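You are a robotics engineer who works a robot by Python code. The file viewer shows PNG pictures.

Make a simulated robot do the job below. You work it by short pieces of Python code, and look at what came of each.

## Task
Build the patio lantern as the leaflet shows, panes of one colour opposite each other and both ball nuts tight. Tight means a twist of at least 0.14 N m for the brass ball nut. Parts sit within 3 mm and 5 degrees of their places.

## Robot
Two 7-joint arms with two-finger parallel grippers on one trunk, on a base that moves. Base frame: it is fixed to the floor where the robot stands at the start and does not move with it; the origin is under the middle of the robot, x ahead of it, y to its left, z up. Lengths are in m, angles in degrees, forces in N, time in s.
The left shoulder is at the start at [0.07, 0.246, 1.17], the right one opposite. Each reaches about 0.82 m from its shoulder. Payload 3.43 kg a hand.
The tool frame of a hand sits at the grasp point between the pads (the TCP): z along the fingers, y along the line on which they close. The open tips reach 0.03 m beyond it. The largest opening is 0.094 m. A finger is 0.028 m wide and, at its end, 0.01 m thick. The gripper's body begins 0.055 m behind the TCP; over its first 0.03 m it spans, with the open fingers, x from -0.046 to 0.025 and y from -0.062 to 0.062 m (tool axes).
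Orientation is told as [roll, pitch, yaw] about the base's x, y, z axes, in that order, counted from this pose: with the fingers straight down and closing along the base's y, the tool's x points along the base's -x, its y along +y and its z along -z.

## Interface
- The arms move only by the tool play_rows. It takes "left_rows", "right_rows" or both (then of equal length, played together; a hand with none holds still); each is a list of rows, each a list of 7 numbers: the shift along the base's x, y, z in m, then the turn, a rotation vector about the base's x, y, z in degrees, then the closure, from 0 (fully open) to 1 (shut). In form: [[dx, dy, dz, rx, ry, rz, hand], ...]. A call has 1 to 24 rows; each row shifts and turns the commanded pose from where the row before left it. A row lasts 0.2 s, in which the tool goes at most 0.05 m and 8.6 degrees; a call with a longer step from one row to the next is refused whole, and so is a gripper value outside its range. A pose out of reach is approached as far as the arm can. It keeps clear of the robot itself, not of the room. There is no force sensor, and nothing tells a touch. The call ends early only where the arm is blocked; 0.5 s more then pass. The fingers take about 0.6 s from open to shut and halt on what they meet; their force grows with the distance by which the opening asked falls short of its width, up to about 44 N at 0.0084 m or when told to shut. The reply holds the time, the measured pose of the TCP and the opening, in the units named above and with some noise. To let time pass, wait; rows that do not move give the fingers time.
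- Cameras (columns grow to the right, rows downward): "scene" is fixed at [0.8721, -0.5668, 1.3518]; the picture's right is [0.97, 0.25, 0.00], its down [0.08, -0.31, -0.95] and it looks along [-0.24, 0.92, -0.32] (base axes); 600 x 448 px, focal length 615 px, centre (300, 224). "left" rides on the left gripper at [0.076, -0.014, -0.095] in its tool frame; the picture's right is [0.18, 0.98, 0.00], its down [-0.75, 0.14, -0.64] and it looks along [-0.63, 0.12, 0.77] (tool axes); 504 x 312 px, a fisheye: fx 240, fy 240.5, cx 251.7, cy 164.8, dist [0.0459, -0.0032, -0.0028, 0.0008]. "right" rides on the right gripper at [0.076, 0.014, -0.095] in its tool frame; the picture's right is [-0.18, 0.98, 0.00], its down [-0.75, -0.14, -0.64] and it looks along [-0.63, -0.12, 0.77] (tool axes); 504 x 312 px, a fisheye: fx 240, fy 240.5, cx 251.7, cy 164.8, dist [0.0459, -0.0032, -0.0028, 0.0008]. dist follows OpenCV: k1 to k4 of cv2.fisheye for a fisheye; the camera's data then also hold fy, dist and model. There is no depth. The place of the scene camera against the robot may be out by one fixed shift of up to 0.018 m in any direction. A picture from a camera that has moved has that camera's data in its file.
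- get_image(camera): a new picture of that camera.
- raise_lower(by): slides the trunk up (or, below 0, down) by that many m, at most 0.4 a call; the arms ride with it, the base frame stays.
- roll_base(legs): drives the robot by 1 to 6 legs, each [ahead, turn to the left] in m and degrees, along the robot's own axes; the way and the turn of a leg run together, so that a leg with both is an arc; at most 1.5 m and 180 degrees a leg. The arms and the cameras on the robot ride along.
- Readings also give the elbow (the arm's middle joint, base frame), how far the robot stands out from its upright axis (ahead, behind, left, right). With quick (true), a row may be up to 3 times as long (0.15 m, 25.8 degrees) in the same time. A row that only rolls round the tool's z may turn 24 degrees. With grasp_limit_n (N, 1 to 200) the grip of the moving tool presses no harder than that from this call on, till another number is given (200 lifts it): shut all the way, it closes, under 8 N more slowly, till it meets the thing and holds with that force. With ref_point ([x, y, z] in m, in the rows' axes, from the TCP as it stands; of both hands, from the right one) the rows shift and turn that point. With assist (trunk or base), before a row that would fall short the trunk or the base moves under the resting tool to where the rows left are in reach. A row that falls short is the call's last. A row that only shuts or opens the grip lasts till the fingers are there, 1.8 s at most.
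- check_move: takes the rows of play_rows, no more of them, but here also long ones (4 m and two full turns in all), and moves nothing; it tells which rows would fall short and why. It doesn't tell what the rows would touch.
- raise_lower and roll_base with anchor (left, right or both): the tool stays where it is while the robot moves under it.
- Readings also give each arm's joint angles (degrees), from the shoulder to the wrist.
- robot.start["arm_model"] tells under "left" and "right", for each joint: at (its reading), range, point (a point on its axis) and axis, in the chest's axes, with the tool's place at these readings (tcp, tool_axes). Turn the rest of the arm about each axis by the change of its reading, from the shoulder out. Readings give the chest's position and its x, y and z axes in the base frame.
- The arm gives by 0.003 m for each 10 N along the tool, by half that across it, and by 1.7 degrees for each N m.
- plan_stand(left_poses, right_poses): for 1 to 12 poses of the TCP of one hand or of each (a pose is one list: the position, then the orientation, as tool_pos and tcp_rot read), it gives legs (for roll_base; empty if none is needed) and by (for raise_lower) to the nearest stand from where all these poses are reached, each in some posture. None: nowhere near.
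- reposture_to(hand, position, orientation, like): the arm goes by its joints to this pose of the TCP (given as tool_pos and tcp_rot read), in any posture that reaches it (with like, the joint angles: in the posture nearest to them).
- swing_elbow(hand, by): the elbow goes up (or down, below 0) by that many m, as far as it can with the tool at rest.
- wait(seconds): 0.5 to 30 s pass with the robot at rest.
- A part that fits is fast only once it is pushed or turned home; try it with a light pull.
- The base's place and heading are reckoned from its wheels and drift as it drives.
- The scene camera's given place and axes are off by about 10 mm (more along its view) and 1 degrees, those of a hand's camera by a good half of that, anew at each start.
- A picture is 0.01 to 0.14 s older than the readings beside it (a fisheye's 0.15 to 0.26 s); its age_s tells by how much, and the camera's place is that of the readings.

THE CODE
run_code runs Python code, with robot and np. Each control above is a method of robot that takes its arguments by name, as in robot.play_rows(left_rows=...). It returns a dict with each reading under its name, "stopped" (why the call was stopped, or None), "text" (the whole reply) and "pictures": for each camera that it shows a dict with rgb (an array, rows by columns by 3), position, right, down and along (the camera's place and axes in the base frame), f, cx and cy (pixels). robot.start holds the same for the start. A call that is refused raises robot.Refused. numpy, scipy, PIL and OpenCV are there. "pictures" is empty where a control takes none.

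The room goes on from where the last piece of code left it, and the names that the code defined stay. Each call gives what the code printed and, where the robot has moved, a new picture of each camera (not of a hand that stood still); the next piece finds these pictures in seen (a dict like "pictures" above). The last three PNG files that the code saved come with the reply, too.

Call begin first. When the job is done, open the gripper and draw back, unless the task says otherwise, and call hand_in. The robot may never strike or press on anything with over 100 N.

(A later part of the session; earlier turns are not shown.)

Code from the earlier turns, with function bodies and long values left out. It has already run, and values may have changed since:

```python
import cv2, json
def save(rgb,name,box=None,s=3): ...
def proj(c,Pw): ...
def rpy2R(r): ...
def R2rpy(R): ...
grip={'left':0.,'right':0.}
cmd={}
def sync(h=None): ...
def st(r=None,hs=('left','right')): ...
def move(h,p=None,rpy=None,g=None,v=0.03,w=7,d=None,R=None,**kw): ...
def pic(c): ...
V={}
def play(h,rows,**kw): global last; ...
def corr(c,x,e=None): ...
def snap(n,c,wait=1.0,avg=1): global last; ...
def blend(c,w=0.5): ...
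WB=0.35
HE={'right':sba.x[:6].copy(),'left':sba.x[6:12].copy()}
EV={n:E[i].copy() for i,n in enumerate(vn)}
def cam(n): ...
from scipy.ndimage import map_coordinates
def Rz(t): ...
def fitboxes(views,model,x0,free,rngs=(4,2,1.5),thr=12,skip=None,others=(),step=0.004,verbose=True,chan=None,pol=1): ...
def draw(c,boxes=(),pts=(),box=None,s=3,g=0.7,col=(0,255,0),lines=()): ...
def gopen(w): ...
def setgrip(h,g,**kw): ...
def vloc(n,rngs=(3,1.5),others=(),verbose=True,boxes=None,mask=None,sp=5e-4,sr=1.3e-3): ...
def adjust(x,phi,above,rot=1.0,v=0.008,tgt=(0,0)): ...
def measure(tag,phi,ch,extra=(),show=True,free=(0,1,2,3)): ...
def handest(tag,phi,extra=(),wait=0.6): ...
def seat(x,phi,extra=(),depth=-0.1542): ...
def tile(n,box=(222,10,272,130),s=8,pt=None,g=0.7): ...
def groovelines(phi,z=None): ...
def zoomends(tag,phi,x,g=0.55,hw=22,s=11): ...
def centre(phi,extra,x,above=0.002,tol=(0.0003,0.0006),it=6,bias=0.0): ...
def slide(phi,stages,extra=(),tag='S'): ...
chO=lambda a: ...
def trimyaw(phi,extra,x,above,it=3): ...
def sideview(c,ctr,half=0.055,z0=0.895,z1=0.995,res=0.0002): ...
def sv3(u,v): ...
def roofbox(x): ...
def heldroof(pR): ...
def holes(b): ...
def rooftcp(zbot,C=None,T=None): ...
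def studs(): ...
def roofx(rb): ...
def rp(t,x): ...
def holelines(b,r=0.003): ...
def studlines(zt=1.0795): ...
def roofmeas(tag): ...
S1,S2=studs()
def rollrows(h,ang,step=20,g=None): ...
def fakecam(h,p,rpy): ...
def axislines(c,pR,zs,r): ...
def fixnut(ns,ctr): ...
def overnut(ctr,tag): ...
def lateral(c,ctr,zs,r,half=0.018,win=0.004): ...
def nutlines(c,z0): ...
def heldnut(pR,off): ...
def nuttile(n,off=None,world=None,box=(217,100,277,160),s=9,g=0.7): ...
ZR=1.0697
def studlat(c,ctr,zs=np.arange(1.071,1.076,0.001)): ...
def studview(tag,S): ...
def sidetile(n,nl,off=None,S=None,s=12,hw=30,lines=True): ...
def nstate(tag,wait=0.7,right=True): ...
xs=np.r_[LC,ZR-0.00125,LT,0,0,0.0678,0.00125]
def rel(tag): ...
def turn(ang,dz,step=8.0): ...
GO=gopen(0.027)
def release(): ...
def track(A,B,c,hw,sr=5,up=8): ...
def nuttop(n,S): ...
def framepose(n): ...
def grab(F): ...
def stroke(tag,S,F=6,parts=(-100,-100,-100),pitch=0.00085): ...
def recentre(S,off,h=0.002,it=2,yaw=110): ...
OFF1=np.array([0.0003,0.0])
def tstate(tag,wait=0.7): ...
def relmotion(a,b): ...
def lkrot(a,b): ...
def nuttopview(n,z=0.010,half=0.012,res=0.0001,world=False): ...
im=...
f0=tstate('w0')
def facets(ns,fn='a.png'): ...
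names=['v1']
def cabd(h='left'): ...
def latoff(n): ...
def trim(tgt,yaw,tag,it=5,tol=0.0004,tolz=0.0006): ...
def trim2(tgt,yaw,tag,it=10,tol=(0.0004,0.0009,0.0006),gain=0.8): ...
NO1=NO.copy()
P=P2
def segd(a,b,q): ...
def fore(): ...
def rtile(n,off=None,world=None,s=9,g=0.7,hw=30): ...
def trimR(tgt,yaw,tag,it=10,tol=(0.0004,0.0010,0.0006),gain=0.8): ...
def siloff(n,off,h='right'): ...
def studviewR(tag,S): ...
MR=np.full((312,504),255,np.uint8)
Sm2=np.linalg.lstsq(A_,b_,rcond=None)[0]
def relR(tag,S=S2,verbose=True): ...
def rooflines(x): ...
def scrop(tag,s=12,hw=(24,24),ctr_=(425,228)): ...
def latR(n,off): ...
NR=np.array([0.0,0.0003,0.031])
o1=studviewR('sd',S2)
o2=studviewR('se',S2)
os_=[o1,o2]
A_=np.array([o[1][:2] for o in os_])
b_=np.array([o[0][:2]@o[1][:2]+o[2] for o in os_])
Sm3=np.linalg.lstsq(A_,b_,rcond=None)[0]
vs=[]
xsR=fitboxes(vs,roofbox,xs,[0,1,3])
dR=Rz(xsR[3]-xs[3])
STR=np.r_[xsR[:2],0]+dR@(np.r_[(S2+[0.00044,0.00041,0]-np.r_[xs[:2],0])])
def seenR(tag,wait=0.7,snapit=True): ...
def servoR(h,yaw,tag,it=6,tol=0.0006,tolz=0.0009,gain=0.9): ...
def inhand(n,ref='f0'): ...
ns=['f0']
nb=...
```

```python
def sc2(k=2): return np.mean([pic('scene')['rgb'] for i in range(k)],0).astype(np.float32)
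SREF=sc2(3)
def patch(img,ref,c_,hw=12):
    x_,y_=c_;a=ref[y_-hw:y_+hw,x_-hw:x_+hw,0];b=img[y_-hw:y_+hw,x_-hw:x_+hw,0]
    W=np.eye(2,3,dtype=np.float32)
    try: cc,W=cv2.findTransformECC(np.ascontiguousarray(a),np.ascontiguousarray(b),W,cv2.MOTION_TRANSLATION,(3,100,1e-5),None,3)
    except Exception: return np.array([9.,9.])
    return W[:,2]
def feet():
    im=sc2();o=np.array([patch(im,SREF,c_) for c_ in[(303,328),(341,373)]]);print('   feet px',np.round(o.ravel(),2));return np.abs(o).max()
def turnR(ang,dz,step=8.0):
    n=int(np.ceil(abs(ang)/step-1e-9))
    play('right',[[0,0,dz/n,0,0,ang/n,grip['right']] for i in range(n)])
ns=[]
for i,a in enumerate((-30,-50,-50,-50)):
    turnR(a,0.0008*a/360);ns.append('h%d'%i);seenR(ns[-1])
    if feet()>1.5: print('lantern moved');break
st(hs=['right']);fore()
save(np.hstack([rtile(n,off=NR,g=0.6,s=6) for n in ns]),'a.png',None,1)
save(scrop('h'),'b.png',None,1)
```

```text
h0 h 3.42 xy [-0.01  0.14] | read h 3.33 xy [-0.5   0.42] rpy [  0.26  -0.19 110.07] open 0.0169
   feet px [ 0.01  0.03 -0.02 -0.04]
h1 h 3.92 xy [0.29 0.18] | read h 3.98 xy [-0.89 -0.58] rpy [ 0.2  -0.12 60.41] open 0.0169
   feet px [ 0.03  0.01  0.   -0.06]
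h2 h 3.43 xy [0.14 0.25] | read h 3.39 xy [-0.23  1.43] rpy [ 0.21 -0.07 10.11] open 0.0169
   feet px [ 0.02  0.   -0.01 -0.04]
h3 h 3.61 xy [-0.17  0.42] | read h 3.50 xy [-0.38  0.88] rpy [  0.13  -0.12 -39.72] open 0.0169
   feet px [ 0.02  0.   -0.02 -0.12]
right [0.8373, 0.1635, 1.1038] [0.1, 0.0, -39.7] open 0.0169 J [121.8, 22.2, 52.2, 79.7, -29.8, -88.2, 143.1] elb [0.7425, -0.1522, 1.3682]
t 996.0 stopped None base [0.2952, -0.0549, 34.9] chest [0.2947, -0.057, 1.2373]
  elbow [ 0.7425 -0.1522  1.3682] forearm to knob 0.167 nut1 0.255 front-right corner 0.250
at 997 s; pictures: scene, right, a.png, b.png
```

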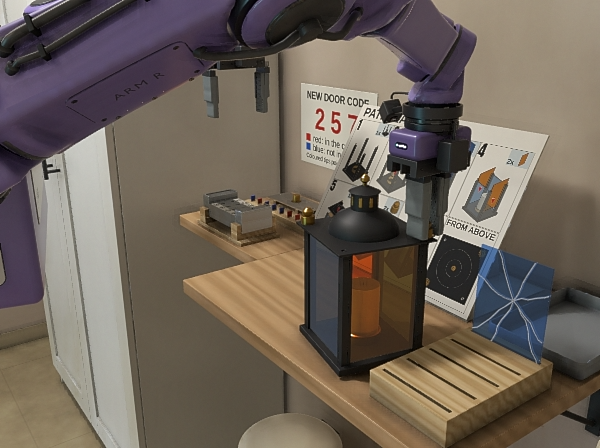

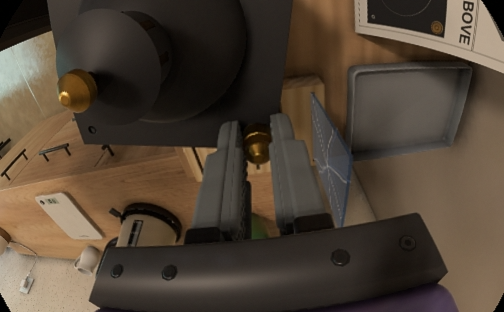

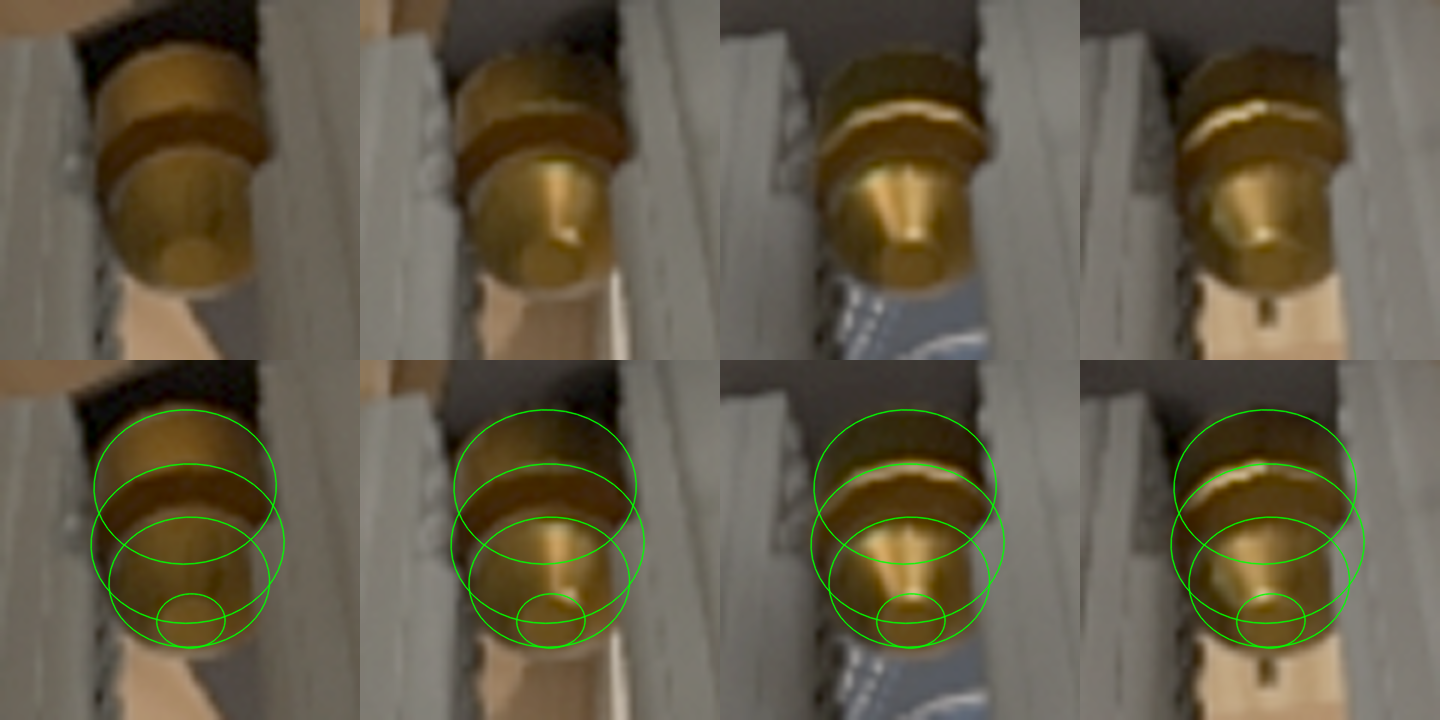

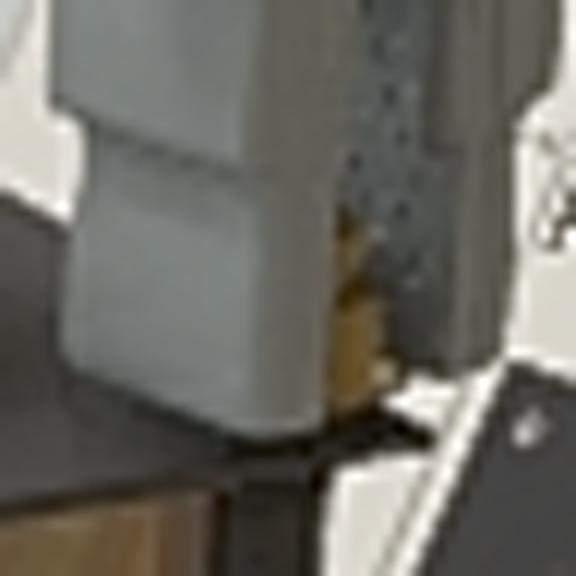

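```python
def releaseR(): play('right',[[0,0,0,0,0,0,GO]])
def grabR(F):
    play('right',[[0,0,0,0,0,0,gopen(0.022)]]);o=setgrip('right',1.0,grasp_limit_n=F);print('grip',F,'opening',o)
releaseR();play('right',rollrows('right',132))
seenR('i0');feet();x,m=latR('i0',NR);print(x*1e3,m)
save(np.hstack([scrop('i0',s=15,hw=(18,18),ctr_=(425,228)),rtile('i0',off=NR,g=0.6)[:540]]),'a.png',None,1)
```

```text
i0 h 4.81 xy [0.95 0.09] | read h 5.29 xy [-0.12 -0.33] rpy [ 0.33 -0.17 92.19] open 0.0271
   feet px [ 0.03  0.01 -0.   -0.03]
[2.5662 0.7089] 0.24655705025419242
at 1000 s; pictures: scene, right, a.png
```

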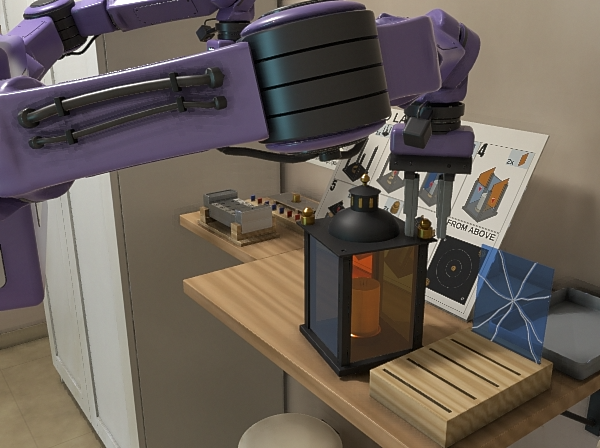

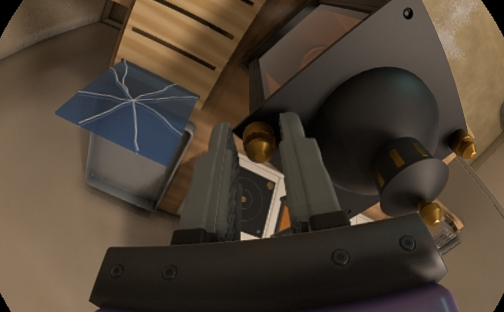

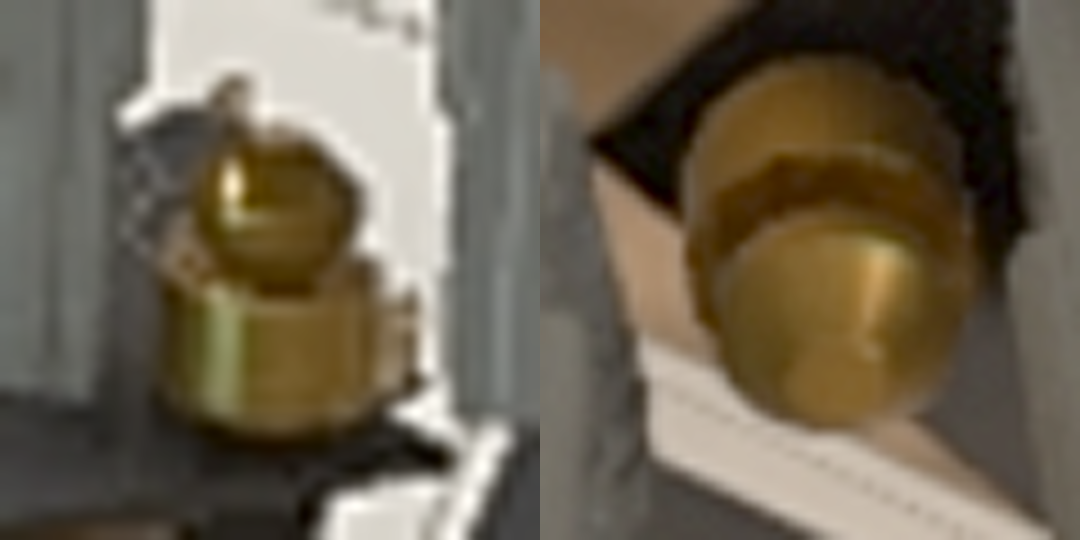

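```python
NREF=sc2(4)
def nuth(tag=None):
    im=sc2(4)
    if tag: V[tag+'S']=im
    g=lambda a:np.ascontiguousarray((a[...,0]+a[...,1]-1.2*a[...,2])[214:246,412:438])
    m=np.zeros((32,26),np.uint8);m[7:24,8:19]=255
    W=np.eye(2,3,dtype=np.float32);cc,W=cv2.findTransformECC(g(NREF),g(im),W,cv2.MOTION_TRANSLATION,(3,100,1e-5),m,1)
    print('   nut went down %.2f mm (dx %.2f px, cc %.3f)'%(W[1,2]*1.27/0.94,W[0,2],cc));return W[1,2]*1.27/0.94
def trimread(h,yaw,tag,it=3,tol=0.0008,tolz=0.0008):
    Rt=rpy2R([0,0,yaw])
    for i in range(it):
        snap(tag,'right',0.6);p,R=blend(V[tag],WB)['tcpb'];e=np.r_[STR[:2],ZR+h]-(p+R@NR);print('   trim',np.round(e*1e3,2),np.round(R2rpy(R),2))
        if (np.linalg.norm(e[:2])<tol and abs(e[2])<tolz) or i==it-1: break
        cmd['right']=(p,R);move('right',p+0.8*e,R=Rt,v=0.004)
def strokeR(tag,h,F=6,parts=(-90,-90,-80),y0=220,pitch=0.0008):
    cy=R2rpy(cmd['right'][1])[2];play('right',rollrows('right',(y0-cy)%360))
    trimread(h,y0,tag)
    grabR(F);tot=0
    for i,a in enumerate(parts):
        turnR(a,pitch*a/360);tot+=a;seenR('%s%d'%(tag,i),0.5)
        if feet()>1.5: print('LANTERN MOVED');return None
    releaseR();play('right',rollrows('right',92-(y0+tot)));robot.wait(seconds=0.6)
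    return nuth(tag)
nuth()
strokeR('j',0.0025)
```

```text
nut went down 0.01 mm (dx -0.01 px, cc 1.000)
   trim [-2.35  0.12 -0.94] [   0.29   -0.19 -139.72]
   trim [ 0.33 -0.19 -0.94] [  -0.15   -0.02 -139.76]
   trim [ 1.2  -0.04  0.93] [  -0.08    0.02 -140.31]
grip 6 opening 0.0183
j0 h 1.67 xy [-0.94  0.34] | read h 1.80 xy [-1.05 -0.82] rpy [ -0.07   0.31 129.76] open 0.0183
   feet px [ 0.01  0.02 -0.03 -0.05]
j1 h 2.15 xy [0.02 0.08] | read h 2.58 xy [-0.75 -0.26] rpy [-0.01  0.11 39.56] open 0.0183
   feet px [ 0.01 -0.   -0.04 -0.08]
j2 h 2.07 xy [-0.44  0.48] | read h 1.74 xy [0.1  0.35] rpy [ -0.02   0.07 -40.21] open 0.0183
   feet px [-0.   -0.   -0.03 -0.08]
   nut went down 0.87 mm (dx 0.04 px, cc 0.719)
at 1019 s; pictures: scene
```

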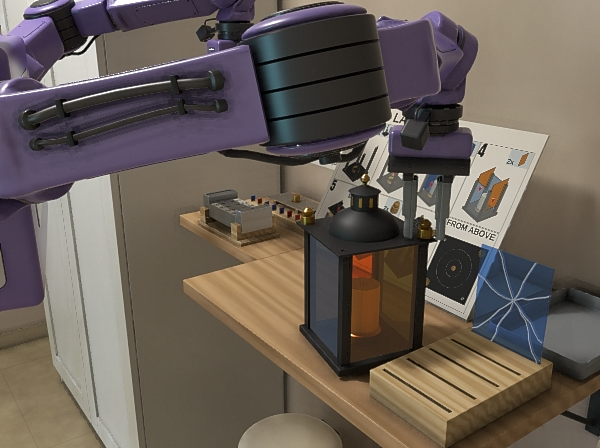

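```python
def stile(im,s=12,hw=16):
    x_,y_=425,229;a=np.clip(im[y_-hw:y_+hw,x_-hw:x_+hw],0,255)
    t=cv2.resize((255*(a/255.)**0.7).astype(np.uint8),None,fx=s,fy=s,interpolation=cv2.INTER_CUBIC)
    for y in range(0,2*hw*s,4*s): cv2.line(t,(0,y),(8,y),(0,255,0))
    return t
strokeR('k',0.002)
strokeR('l',0.0018)
save(np.hstack([stile(a) for a in(NREF,V['jS'],V['kS'],V['lS'])]),'a.png',None,1)
```

```text
trim [-0.04  0.47 -0.55] [   0.09   -0.06 -140.26]
grip 6 opening 0.0186
k0 h 0.79 xy [-1.69  1.28] | read h 0.92 xy [-1.84  1.41] rpy [ -0.24   0.26 129.85] open 0.0186
   feet px [-0.02  0.01 -0.06 -0.05]
k1 h 1.82 xy [-0.29  0.16] | read h 1.89 xy [-0.55 -0.21] rpy [-0.16 -0.04 39.92] open 0.0173
   feet px [-0.02 -0.02 -0.05 -0.06]
k2 h 1.74 xy [-1.    0.99] | read h 1.15 xy [-0.08  0.6 ] rpy [ -0.08   0.14 -40.17] open 0.0174
   feet px [-0.01 -0.   -0.03 -0.11]
   nut went down 1.12 mm (dx 0.00 px, cc 0.877)
   trim [ 0.01 -0.53  0.19] [   0.16    0.11 -139.83]
grip 6 opening 0.0182
l0 h 0.76 xy [-1.43  0.88] | read h 1.00 xy [-1.92  0.77] rpy [  0.19   0.1  129.77] open 0.0181
   feet px [-0.03  0.02 -0.04 -0.09]
l1 h 1.26 xy [-0.09 -0.06] | read h 1.10 xy [-0.5  -0.26] rpy [-0.06  0.45 40.  ] open 0.0174
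   feet px [-0.04  0.   -0.04 -0.08]
l2 h 1.43 xy [-0.83  0.92] | read h 1.32 xy [-0.38  1.2 ] rpy [  0.01   0.13 -40.1 ] open 0.0174
   feet px [-0.04 -0.02 -0.04 -0.1 ]
   nut went down 1.70 mm (dx -0.69 px, cc 0.680)
at 1054 s; pictures: scene, a.png
```

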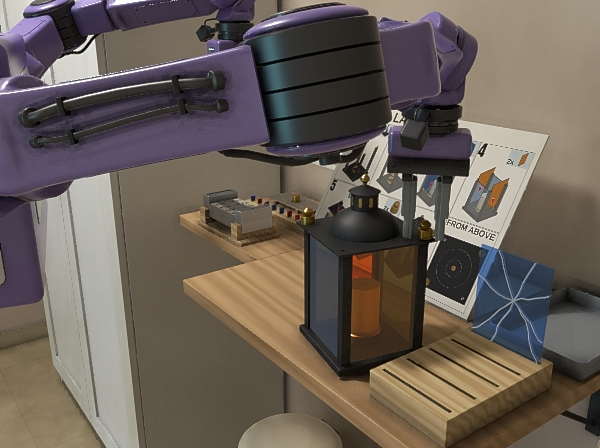

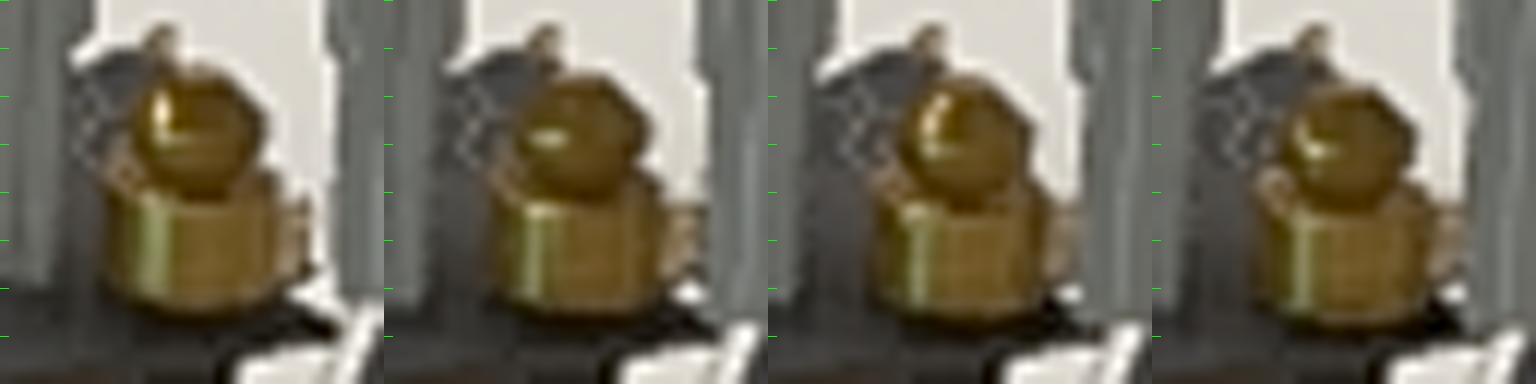

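```python
def toph(im):
    """top edge of the ball against the white leaflet, px"""
    ys=np.arange(214,226,0.05);pr=np.mean([map_coordinates(im[...,2],[ys,np.full_like(ys,x)],order=3) for x in(425,425.5,426)],0)
    hi=pr[:20].mean();lo=pr[-30:].mean();return ys[np.argmax(pr<(hi+lo)/2)]
strokeR('m',0.0018)
strokeR('n',0.0018)
print([round((toph(a)-toph(NREF))*1.35,2) for a in(V['jS'],V['kS'],V['lS'],V['mS'],V['nS'])])
save(np.hstack([stile(a) for a in(V['kS'],V['lS'],V['mS'],V['nS'])]),'a.png',None,1)
```

```text
trim [ 1.   -0.96  0.03] [   0.34    0.37 -140.09]
   trim [ 1.16  0.16 -0.48] [   0.15   -0.06 -140.18]
   trim [-0.59  2.18  0.4 ] [  -0.4     0.01 -139.62]
grip 6 opening 0.0179
m0 h 1.22 xy [-0.58  0.72] | read h 1.17 xy [-0.52  0.07] rpy [ -0.57  -0.14 130.29] open 0.018
   feet px [ 0.02 -0.02 -0.03 -0.07]
m1 h 1.38 xy [0.82 0.62] | read h 1.84 xy [-0.54  0.68] rpy [-0.42 -0.2  40.19] open 0.018
   feet px [ 0.01 -0.   -0.06 -0.06]
m2 h 1.39 xy [ 0.23 -0.03] | read h 0.78 xy [ 0.87 -0.59] rpy [ -0.36  -0.31 -39.78] open 0.018
   feet px [ 0.01 -0.02 -0.07 -0.1 ]
   nut went down 2.35 mm (dx -0.44 px, cc 0.840)
   trim [-0.35 -0.08 -0.2 ] [  -0.39   -0.35 -139.61]
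grip 6 opening 0.0188
n0 h 1.43 xy [-0.26  0.24] | read h 1.33 xy [-0.14 -0.75] rpy [ -0.5   -0.13 130.37] open 0.0188
   feet px [ 0.01 -0.03 -0.06 -0.08]
n1 h 1.79 xy [0.18 0.04] | read h 0.77 xy [-0.13 -0.04] rpy [-0.35 -0.25 40.22] open 0.0188
   feet px [ 0.03 -0.   -0.03 -0.04]
n2 h 1.50 xy [-0.58  0.66] | read h 1.29 xy [0.29 0.84] rpy [ -0.52   0.07 -39.75] open 0.0184
   feet px [ 0.02 -0.02 -0.08 -0.06]
   nut went down 3.06 mm (dx -0.47 px, cc 0.867)
[np.float64(0.81), np.float64(1.01), np.float64(2.09), np.float64(2.3), np.float64(2.97)]
at 1091 s; pictures: scene, a.png
```

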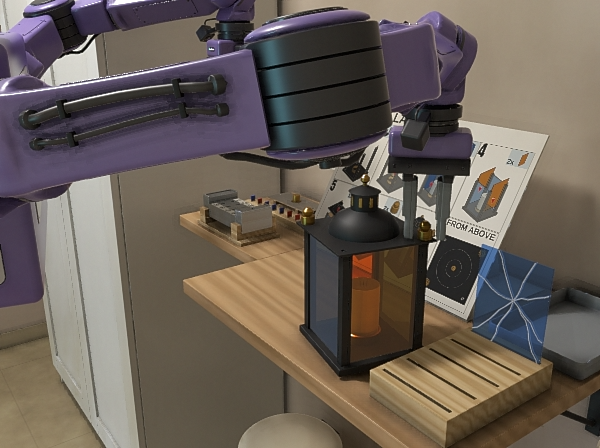

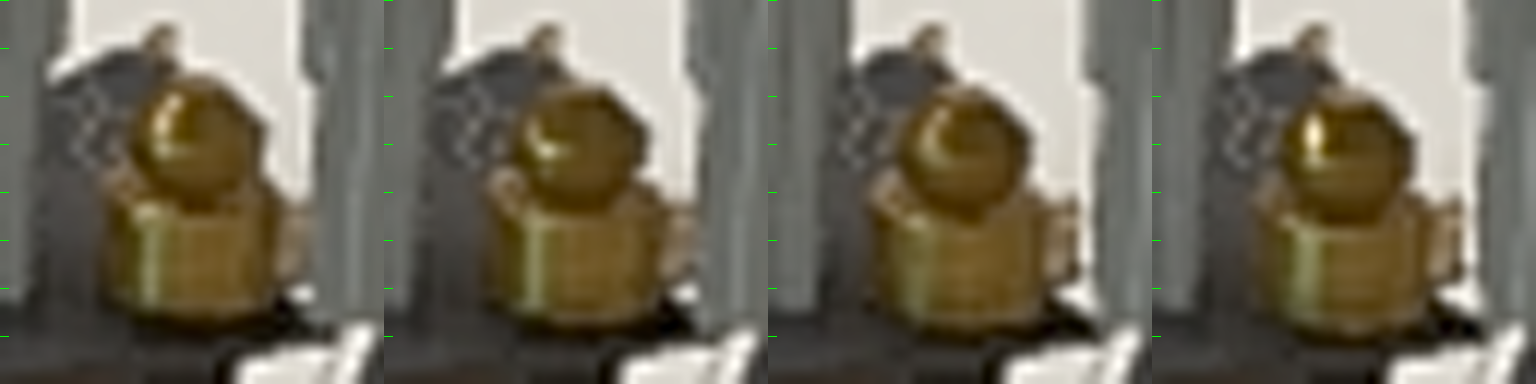

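```python
def fine(tag,F,n,step,y0=140,h=0.0012,servo=True,lim=0.8):
    cy=R2rpy(cmd['right'][1])[2];play('right',rollrows('right',(y0-cy+90)%360-90)) if abs((y0-cy+180)%360-180)>1 else None
    trimread(h,y0,tag,it=4,tol=0.0007,tolz=0.0006)
    grabR(F);out=[]
    for i in range(n):
        turnR(step,0.0006*step/360,8);c=snap('%s%d'%(tag,i),'right',0.5);p,R=blend(c,WB)['tcpb']
        im=sc2(1);o=np.array([patch(im,SREF,c_) for c_ in[(303,328),(341,373)]]).ravel()
        cy=R2rpy(cmd['right'][1])[2];lag=(R2rpy(R)[2]-cy+180)%360-180
        print('yaw %.0f open %.1f lag %.2f h %.2f feet'%(cy,c['open']*1e3,lag,((p+R@NR)[2]-ZR)*1e3),np.round(o,2))
        if np.abs(o).max()>lim: print('LANTERN MOVED');return False
    return True
fine('o',6,13,-20,y0=220,h=0.0016)
releaseR();play('right',rollrows('right',92-R2rpy(cmd['right'][1])[2]));robot.wait(seconds=0.6);nuth('o');print((toph(V['oS'])-toph(NREF))*1.35)
```

```text
trim [1.34 0.52 0.03] [  -0.32   -0.31 -139.79]
   trim [-1.71 -0.82  0.37] [  -0.06    0.16 -139.87]
   trim [0.25 0.63 0.31] [   0.02    0.09 -139.8 ]
grip 6 opening 0.0174
yaw -160 open 18.3 lag -0.14 h 1.34 feet [ 0.08  0.01 -0.06 -0.02]
yaw 180 open 18.7 lag 0.08 h 1.75 feet [ 0.04 -0.01 -0.08 -0.07]
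yaw 160 open 17.3 lag -0.16 h 2.35 feet [ 0.06  0.01 -0.06 -0.07]
yaw 140 open 18.4 lag 0.04 h 1.74 feet [ 0.09  0.01 -0.09 -0.06]
yaw 120 open 17.5 lag -0.21 h 1.26 feet [ 0.08  0.02 -0.06 -0.05]
yaw 100 open 18.3 lag -0.04 h 2.04 feet [ 0.06  0.   -0.06 -0.02]
yaw 80 open 18.2 lag -0.25 h 1.90 feet [ 0.06 -0.01 -0.08 -0.02]
yaw 60 open 18.3 lag -0.16 h 1.59 feet [ 0.08 -0.02 -0.07 -0.06]
yaw 40 open 18.5 lag -0.02 h 1.69 feet [ 0.09 -0.02 -0.06 -0.02]
yaw 20 open 18.3 lag -0.00 h 2.59 feet [ 0.07 -0.   -0.06 -0.04]
yaw -0 open 18.3 lag -0.32 h 2.83 feet [ 0.06  0.02 -0.1  -0.01]
yaw -20 open 17.3 lag -0.02 h 1.89 feet [ 0.09  0.   -0.06 -0.04]
yaw -40 open 18.7 lag 0.08 h 2.37 feet [ 0.08  0.01 -0.07 -0.05]
   nut went down 2.87 mm (dx -0.16 px, cc 0.929)
3.0375000000006906
at 1123 s; pictures: scene
```

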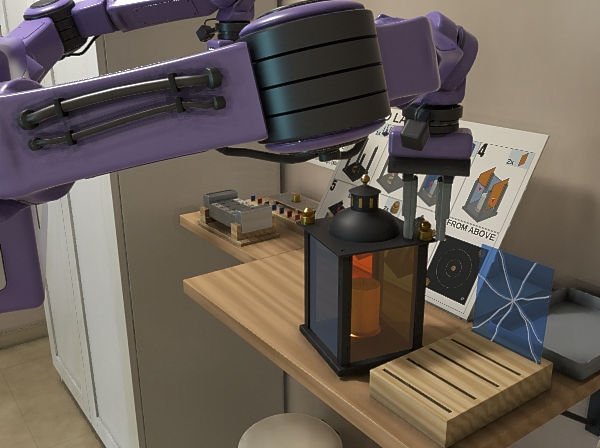

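```python
ok=fine('p',26,22,-8,y0=150,h=0.0007)
```

```text
trim [ 0.46  0.92 -1.33] [  0.12  -0.08 149.74]
   trim [-0.25  0.31 -0.76] [ -0.25   0.27 150.16]
   trim [-0.39  0.44  0.35] [  0.1   -0.12 150.25]
grip 26 opening 0.0172
yaw 142 open 17.2 lag 0.16 h 0.70 feet [ 0.17  0.04  0.03 -0.07]
yaw 134 open 17.2 lag -0.04 h 0.77 feet [ 0.17  0.06  0.03 -0.07]
yaw 126 open 17.2 lag -0.05 h 0.30 feet [ 0.15  0.04 -0.02 -0.06]
yaw 118 open 17.2 lag -0.02 h 0.46 feet [ 0.14  0.01 -0.   -0.06]
yaw 110 open 17.5 lag -0.08 h 0.34 feet [ 0.15  0.05 -0.   -0.06]
yaw 102 open 17.5 lag -0.12 h 0.71 feet [ 0.17  0.01  0.03 -0.04]
yaw 94 open 17.5 lag 0.09 h 0.88 feet [ 0.14  0.04  0.01 -0.04]
yaw 86 open 17.5 lag 0.14 h 1.25 feet [ 0.15  0.04  0.01 -0.04]
yaw 78 open 17.9 lag 0.20 h 0.32 feet [0.15 0.02 0.02 0.  ]
yaw 70 open 17.9 lag 0.09 h -0.29 feet [0.15 0.05 0.02 0.  ]
yaw 62 open 17.7 lag -0.03 h 0.99 feet [ 0.14  0.04 -0.   -0.03]
yaw 54 open 16.9 lag 0.17 h 1.19 feet [ 0.16  0.02  0.01 -0.01]
yaw 46 open 16.8 lag 0.20 h 0.00 feet [ 0.18  0.01 -0.02 -0.04]
yaw 38 open 16.9 lag 0.16 h -0.11 feet [ 0.16  0.01 -0.   -0.07]
yaw 30 open 16.9 lag 0.30 h 0.08 feet [ 0.18  0.02 -0.02 -0.07]
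yaw 22 open 16.9 lag 0.26 h 0.31 feet [ 0.17  0.04  0.   -0.02]
yaw 14 open 16.9 lag 0.19 h -0.16 feet [ 0.17  0.02 -0.01 -0.05]
yaw 6 open 16.9 lag 0.19 h 0.16 feet [ 0.17  0.03 -0.01 -0.03]
yaw -2 open 17.0 lag 0.36 h 0.32 feet [ 0.15  0.02 -0.01 -0.07]
yaw -10 open 17.6 lag 0.42 h 0.18 feet [ 0.17  0.01 -0.02 -0.05]
yaw -18 open 17.9 lag 0.17 h 0.40 feet [ 0.15  0.01 -0.01 -0.04]
yaw -26 open 17.8 lag 0.12 h 0.18 feet [ 0.16  0.02 -0.01 -0.05]
at 1156 s; pictures: scene, right
```

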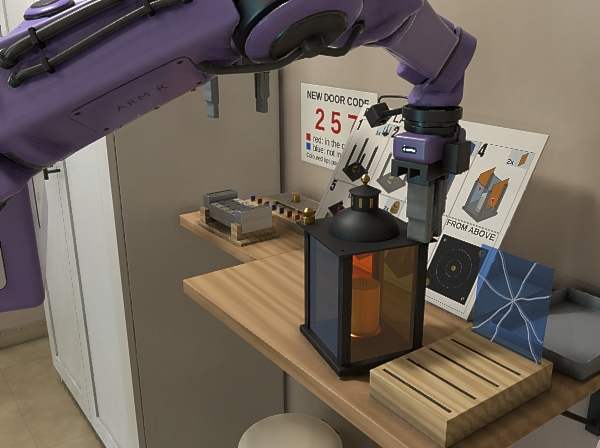

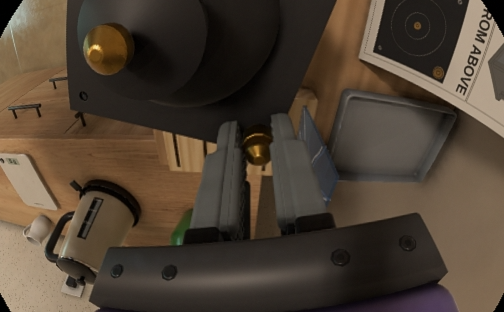

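```python
releaseR();move('right',d=[0,0,0.0015],v=0.003)
ok=fine('q',44,22,-5,y0=130,h=0.0010)
```

```text
trim [-0.23  1.19 -0.19] [  0.31  -0.14 130.03]
   trim [ 1.25 -0.77 -0.96] [ -0.19   0.11 130.  ]
   trim [0.14 0.01 0.42] [ -0.11   0.11 130.04]
grip 44 opening 0.017
yaw 125 open 17.0 lag 0.40 h 0.14 feet [ 0.18  0.03 -0.01  0.  ]
yaw 120 open 17.0 lag 0.17 h 0.29 feet [ 0.18  0.02 -0.03  0.01]
yaw 115 open 17.0 lag 0.55 h 0.38 feet [0.2  0.05 0.02 0.  ]
yaw 110 open 16.9 lag 0.21 h 0.27 feet [ 0.21  0.05 -0.01 -0.03]
yaw 105 open 16.9 lag 0.66 h -0.01 feet [ 0.21  0.04 -0.01 -0.04]
yaw 100 open 16.9 lag 0.36 h 0.66 feet [ 0.21  0.04 -0.02 -0.02]
yaw 95 open 16.9 lag 0.25 h -0.46 feet [ 0.22  0.04  0.01 -0.03]
yaw 90 open 17.4 lag 0.13 h -0.26 feet [ 0.23  0.05 -0.02 -0.03]
yaw 85 open 17.5 lag 0.53 h 0.30 feet [ 0.23  0.05 -0.02 -0.02]
yaw 80 open 17.6 lag 0.09 h 0.36 feet [ 0.23  0.02  0.02 -0.02]
yaw 75 open 17.6 lag 0.19 h 0.90 feet [ 0.22  0.05 -0.02 -0.06]
yaw 70 open 17.5 lag 0.22 h 0.43 feet [ 0.22  0.03  0.02 -0.01]
yaw 65 open 17.4 lag 0.11 h 0.85 feet [ 0.23  0.04  0.02 -0.02]
yaw 60 open 16.8 lag -0.26 h 1.07 feet [ 0.21  0.05  0.02 -0.06]
yaw 55 open 16.6 lag 0.37 h 0.81 feet [ 0.24  0.06  0.   -0.02]
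yaw 50 open 16.7 lag 0.23 h 0.19 feet [ 0.21  0.02 -0.03 -0.03]
yaw 45 open 16.7 lag 0.25 h 1.08 feet [ 0.2   0.02  0.02 -0.02]
yaw 40 open 16.7 lag 0.31 h 0.41 feet [ 0.23  0.04  0.03 -0.02]
yaw 35 open 16.8 lag 0.26 h 1.16 feet [ 0.23  0.03 -0.01 -0.04]
yaw 30 open 17.2 lag 0.23 h 1.24 feet [ 0.23  0.03 -0.02 -0.03]
yaw 25 open 17.4 lag 0.28 h 1.15 feet [ 0.24  0.02 -0.03 -0.05]
yaw 20 open 17.7 lag 0.10 h 0.87 feet [ 0.22  0.01 -0.01 -0.05]
at 1189 s; pictures: scene, right
```

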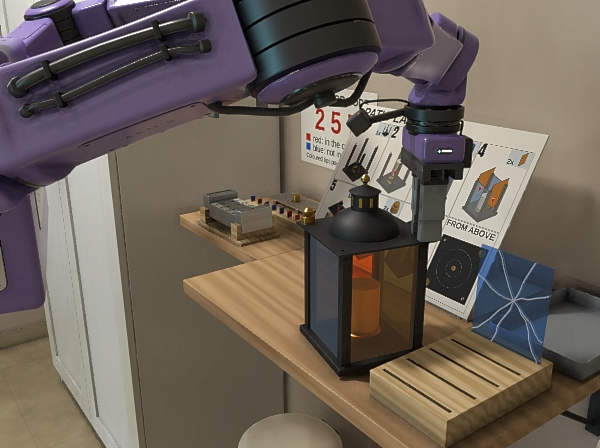

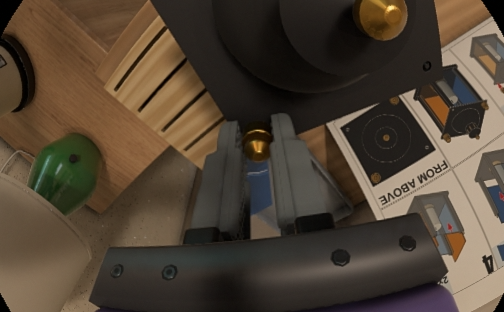

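```python
releaseR();move('right',d=[0,0,0.003],v=0.003);play('right',rollrows('right',72));robot.wait(seconds=0.6)
nuth('r');print((toph(V['rS'])-toph(NREF))*1.35);feet()
move('right',d=[0,0,0.05],v=0.012);snap('r1','right',0.7,avg=3)
im=sc2(4);V['r1S']=im
save(np.hstack([stile(a) for a in(NREF,V['oS'],V['rS'],im)]),'a.png',None,1)
save(V['r1']['rgb'],'b.png',None,2.5)
```

```text
Traceback (most recent call last):
  File "code152", line 2, in <module>
    nuth('r');print((toph(V['rS'])-toph(NREF))*1.35);feet()
    ~~~~^^^^^
  File "code146", line 7, in nuth
    W=np.eye(2,3,dtype=np.float32);cc,W=cv2.findTransformECC(g(NREF),g(im),W,cv2.MOTION_TRANSLATION,(3,100,1e-5),m,1)
                                        ~~~~~~~~~~~~~~~~~~~~^^^^^^^^^^^^^^^^^^^^^^^^^^^^^^^^^^^^^^^^^^^^^^^^^^^^^^^^^
cv2.error: OpenCV(4.12.0) /io/opencv/modules/video/src/ecc.cpp:589: error: (-7:Iterations do not converge) The algorithm stopped before its convergence. The correlation is going to be minimized. Images may be uncorrelated or non-overlapped in function 'findTransformECC'
at 1192 s; pictures: scene, right
```

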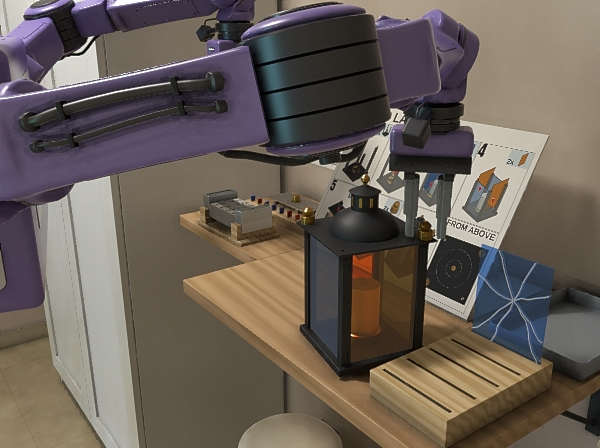

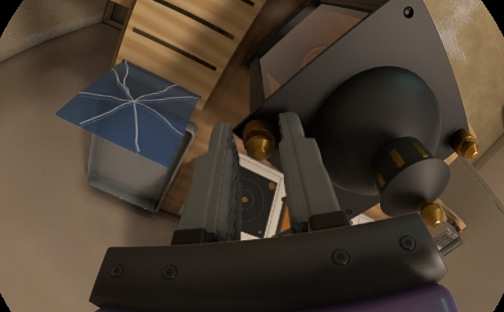

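```python
print((toph(V['rS'])-toph(NREF))*1.35);feet()
move('right',d=[0,0,0.05],v=0.012);snap('r1','right',0.7,avg=3)
im=sc2(4);V['r1S']=im;print((toph(im)-toph(NREF))*1.35)
save(np.hstack([stile(a) for a in(NREF,V['oS'],V['rS'],im)]),'a.png',None,1)
save(V['r1']['rgb'],'b.png',None,2.5)
```

```text
3.375000000000768
   feet px [ 0.24  0.02 -0.02 -0.01]
3.240000000000737
at 1195 s; pictures: scene, right, a.png, b.png
```

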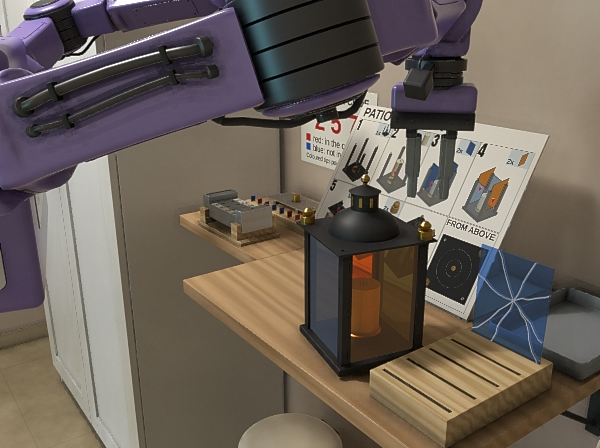

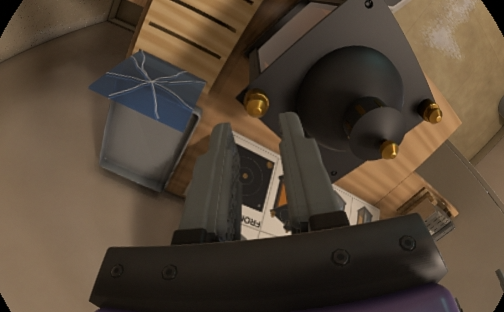

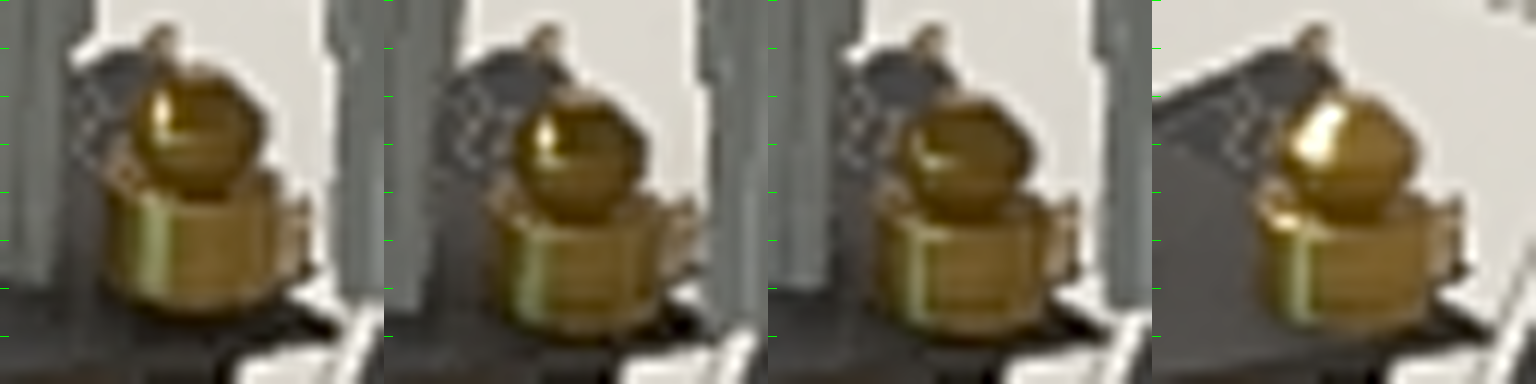

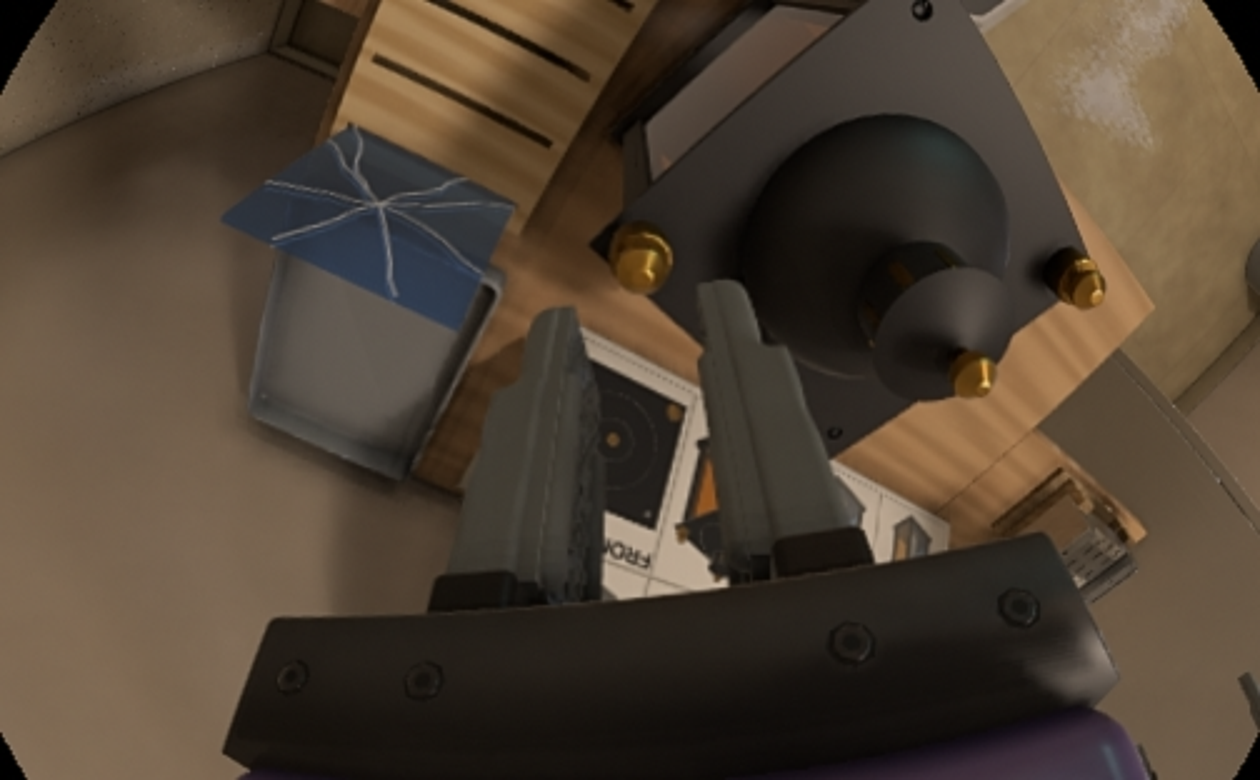

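```python
NO=NO1.copy();sync()
move('right',[0.82,0.08,1.18],[0,0,90],v=0.02);move('right',[0.79,-0.01,1.16],[0,-15,88],g=0);move('right',[0.79,-0.01,1.115],[0,-25,87])
snap('z0','right',0.8,avg=3);print('nut 2 top',nuttop('z0',S2+[0.00044,0.00041,0]))
c=cam('z0');m=proj(c,np.r_[S2[:2],ZR+0.01]);x_,y_=int(m[0]-25),int(m[1]-25)
t2=np.vstack([draw(c,box=(x_,y_,x_+50,y_+50),s=11),draw(c,lines=nutlines(np.r_[S2[:2]+[0.00044,0.00041],ZR],ZR),box=(x_,y_,x_+50,y_+50),s=11)])
move('right',[0.721,-0.018,1.115],[0,-25,94.8])
snap('z1','right',0.8,avg=3);print('nut 1 top',nuttop('z1',S1),framepose('z1'))
c=cam('z1');m=proj(c,np.r_[S1[:2],ZR+0.01]);x_,y_=int(m[0]-25),int(m[1]-25)
t1=np.vstack([draw(c,box=(x_,y_,x_+50,y_+50),s=11),draw(c,lines=nutlines(np.r_[S1[:2],ZR],ZR),box=(x_,y_,x_+50,y_+50),s=11)])
save(np.hstack([t1,t2]),'a.png',None,1)
move('left',[0.52,0.38,1.17],[0,0,-10],g=GO);move('left',[0.60,0.26,1.15],[0,0,20]);move('left',[S1[0],S1[1],1.142],[0,0,35],v=0.02);st()
```

```text
nut 2 top 22.50000000001573
nut 1 top 16.00000000000201 (array([-0.23,  1.05]), np.float64(-0.28))
left [0.6818, 0.1846, 1.1428] [-0.1, -0.1, 35.1] open 0.0278 J [132.9, 6.8, 57.8, 91.3, -20.8, -83.1, 87.6] elb [0.3858, 0.3202, 1.4252]
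right [0.7212, -0.0182, 1.1142] [0.0, -24.9, 94.8] open 0.0937 J [115.7, 86.8, 74.4, 140.7, -54.7, -83.6, 17.8] elb [0.6894, -0.4326, 1.2542]
t 1208.7 stopped None base [0.2952, -0.0549, 34.9] chest [0.294, -0.0576, 1.2396]
at 1209 s; pictures: scene, right, left, a.png
```

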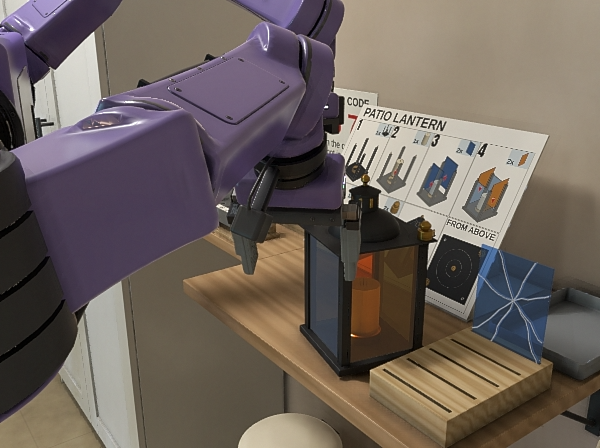

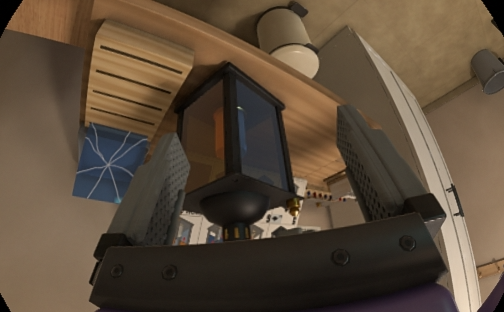

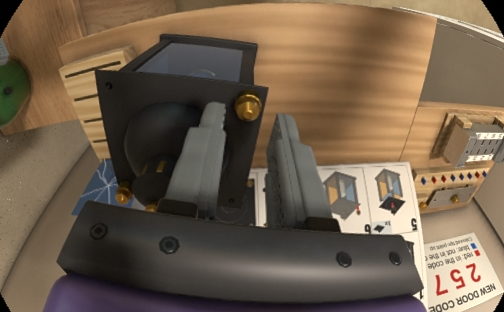

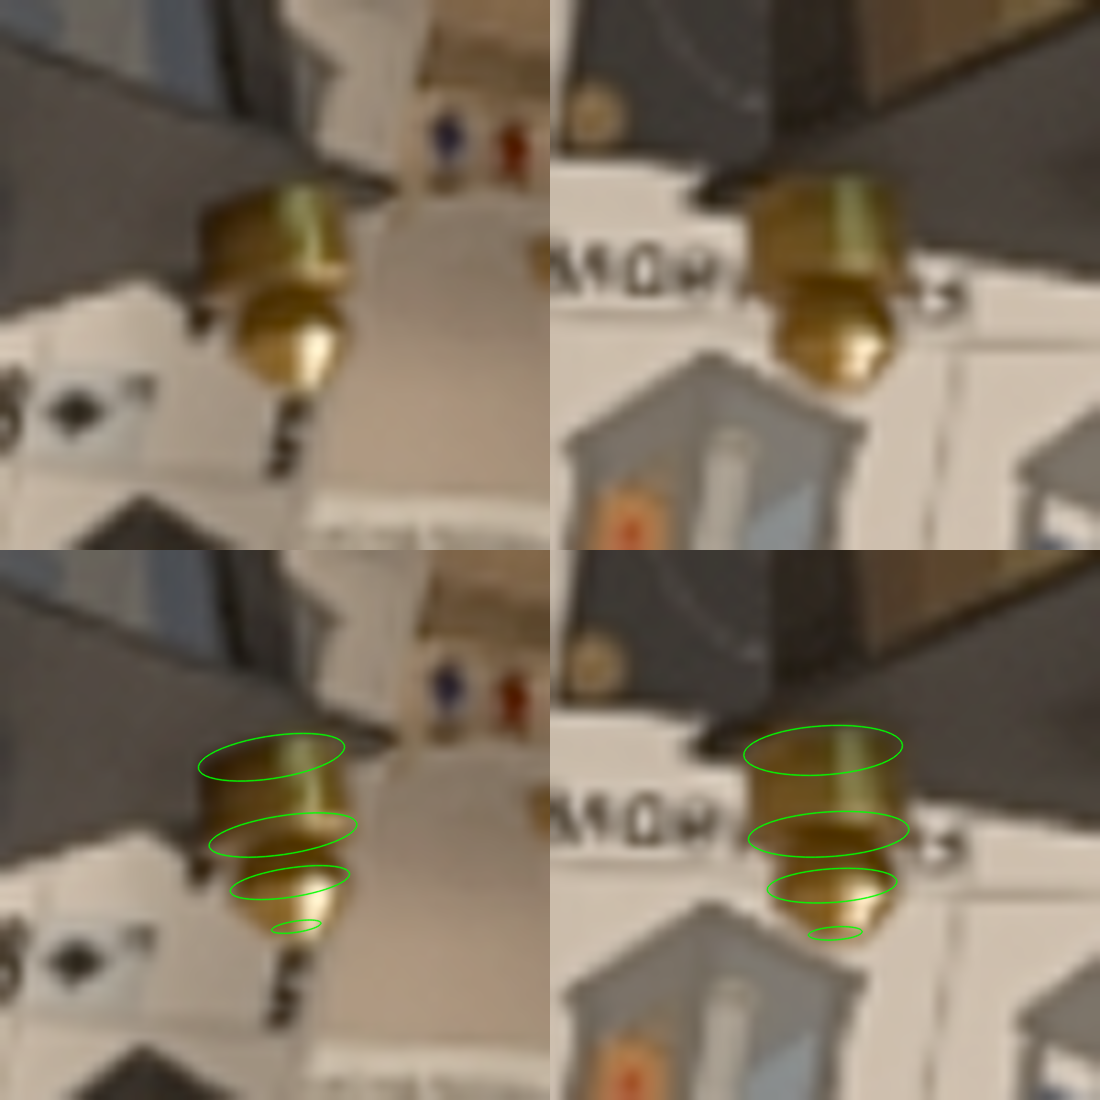

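```python
play('left',rollrows('left',75))
move('left',[S1[0]+0.0003,S1[1],1.116],[0,0,110],v=0.01)
snap('y0','left',0.7,avg=2);nb=rel('y0');assert np.linalg.norm((nb-S1)[:2])<0.003
recentre(S1,OFF1,h=0.005,it=1);recentre(S1,OFF1,h=0.001,it=3)
SREF=sc2(3);f0=tstate('y1')
grab(35)
names=[]
for i in range(16):
    turn(-5,-0.00003,5);names.append('y%d'%(i+2));fy=tstate(names[-1])
    if abs(fy-f0)>0.6: print('frame turned');break
feet()
```

```text
seen: bottom above roof 15.42 xy [-0.76 -2.95] yaw 110.57
Traceback (most recent call last):
  File "code155", line 3, in <module>
    snap('y0','left',0.7,avg=2);nb=rel('y0');assert np.linalg.norm((nb-S1)[:2])<0.003
                                                    ^^^^^^^^^^^^^^^^^^^^^^^^^^^^^^^^^
AssertionError
at 1213 s; pictures: scene, left
```

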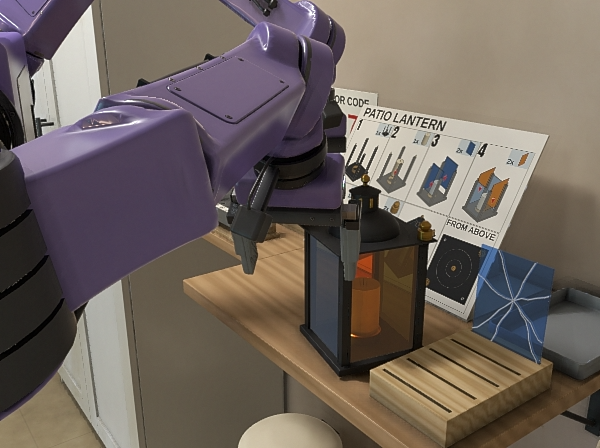

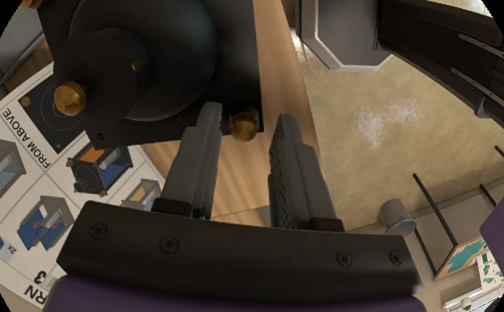

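```python
recentre(S1,OFF1,h=0.0145,it=3)
snap('y0','left',0.7,avg=2);nb=rel('y0');p,R=blend(V['y0'],WB)['tcpb'];print(p+R@NO,EV['y0'][:3]*1e3)
save(draw(cam('y0'),lines=rooflines(xs)+nutlines(np.r_[S1[:2]+OFF1,ZR],ZR),box=(60,0,320,180),s=5),'a.png',None,1)
```

```text
recentre [ 0.81  3.12 -0.74] [  0.13  -0.21 110.54]
  recentre [-0.29 -0.31  0.04] [ -0.33  -0.19 110.04]
   seen: bottom above roof 14.27 xy [0.96 0.42] yaw 110.01
[0.6834 0.1853 1.0831] [0.9539 0.5559 0.8364]
at 1216 s; pictures: scene, left, a.png
```

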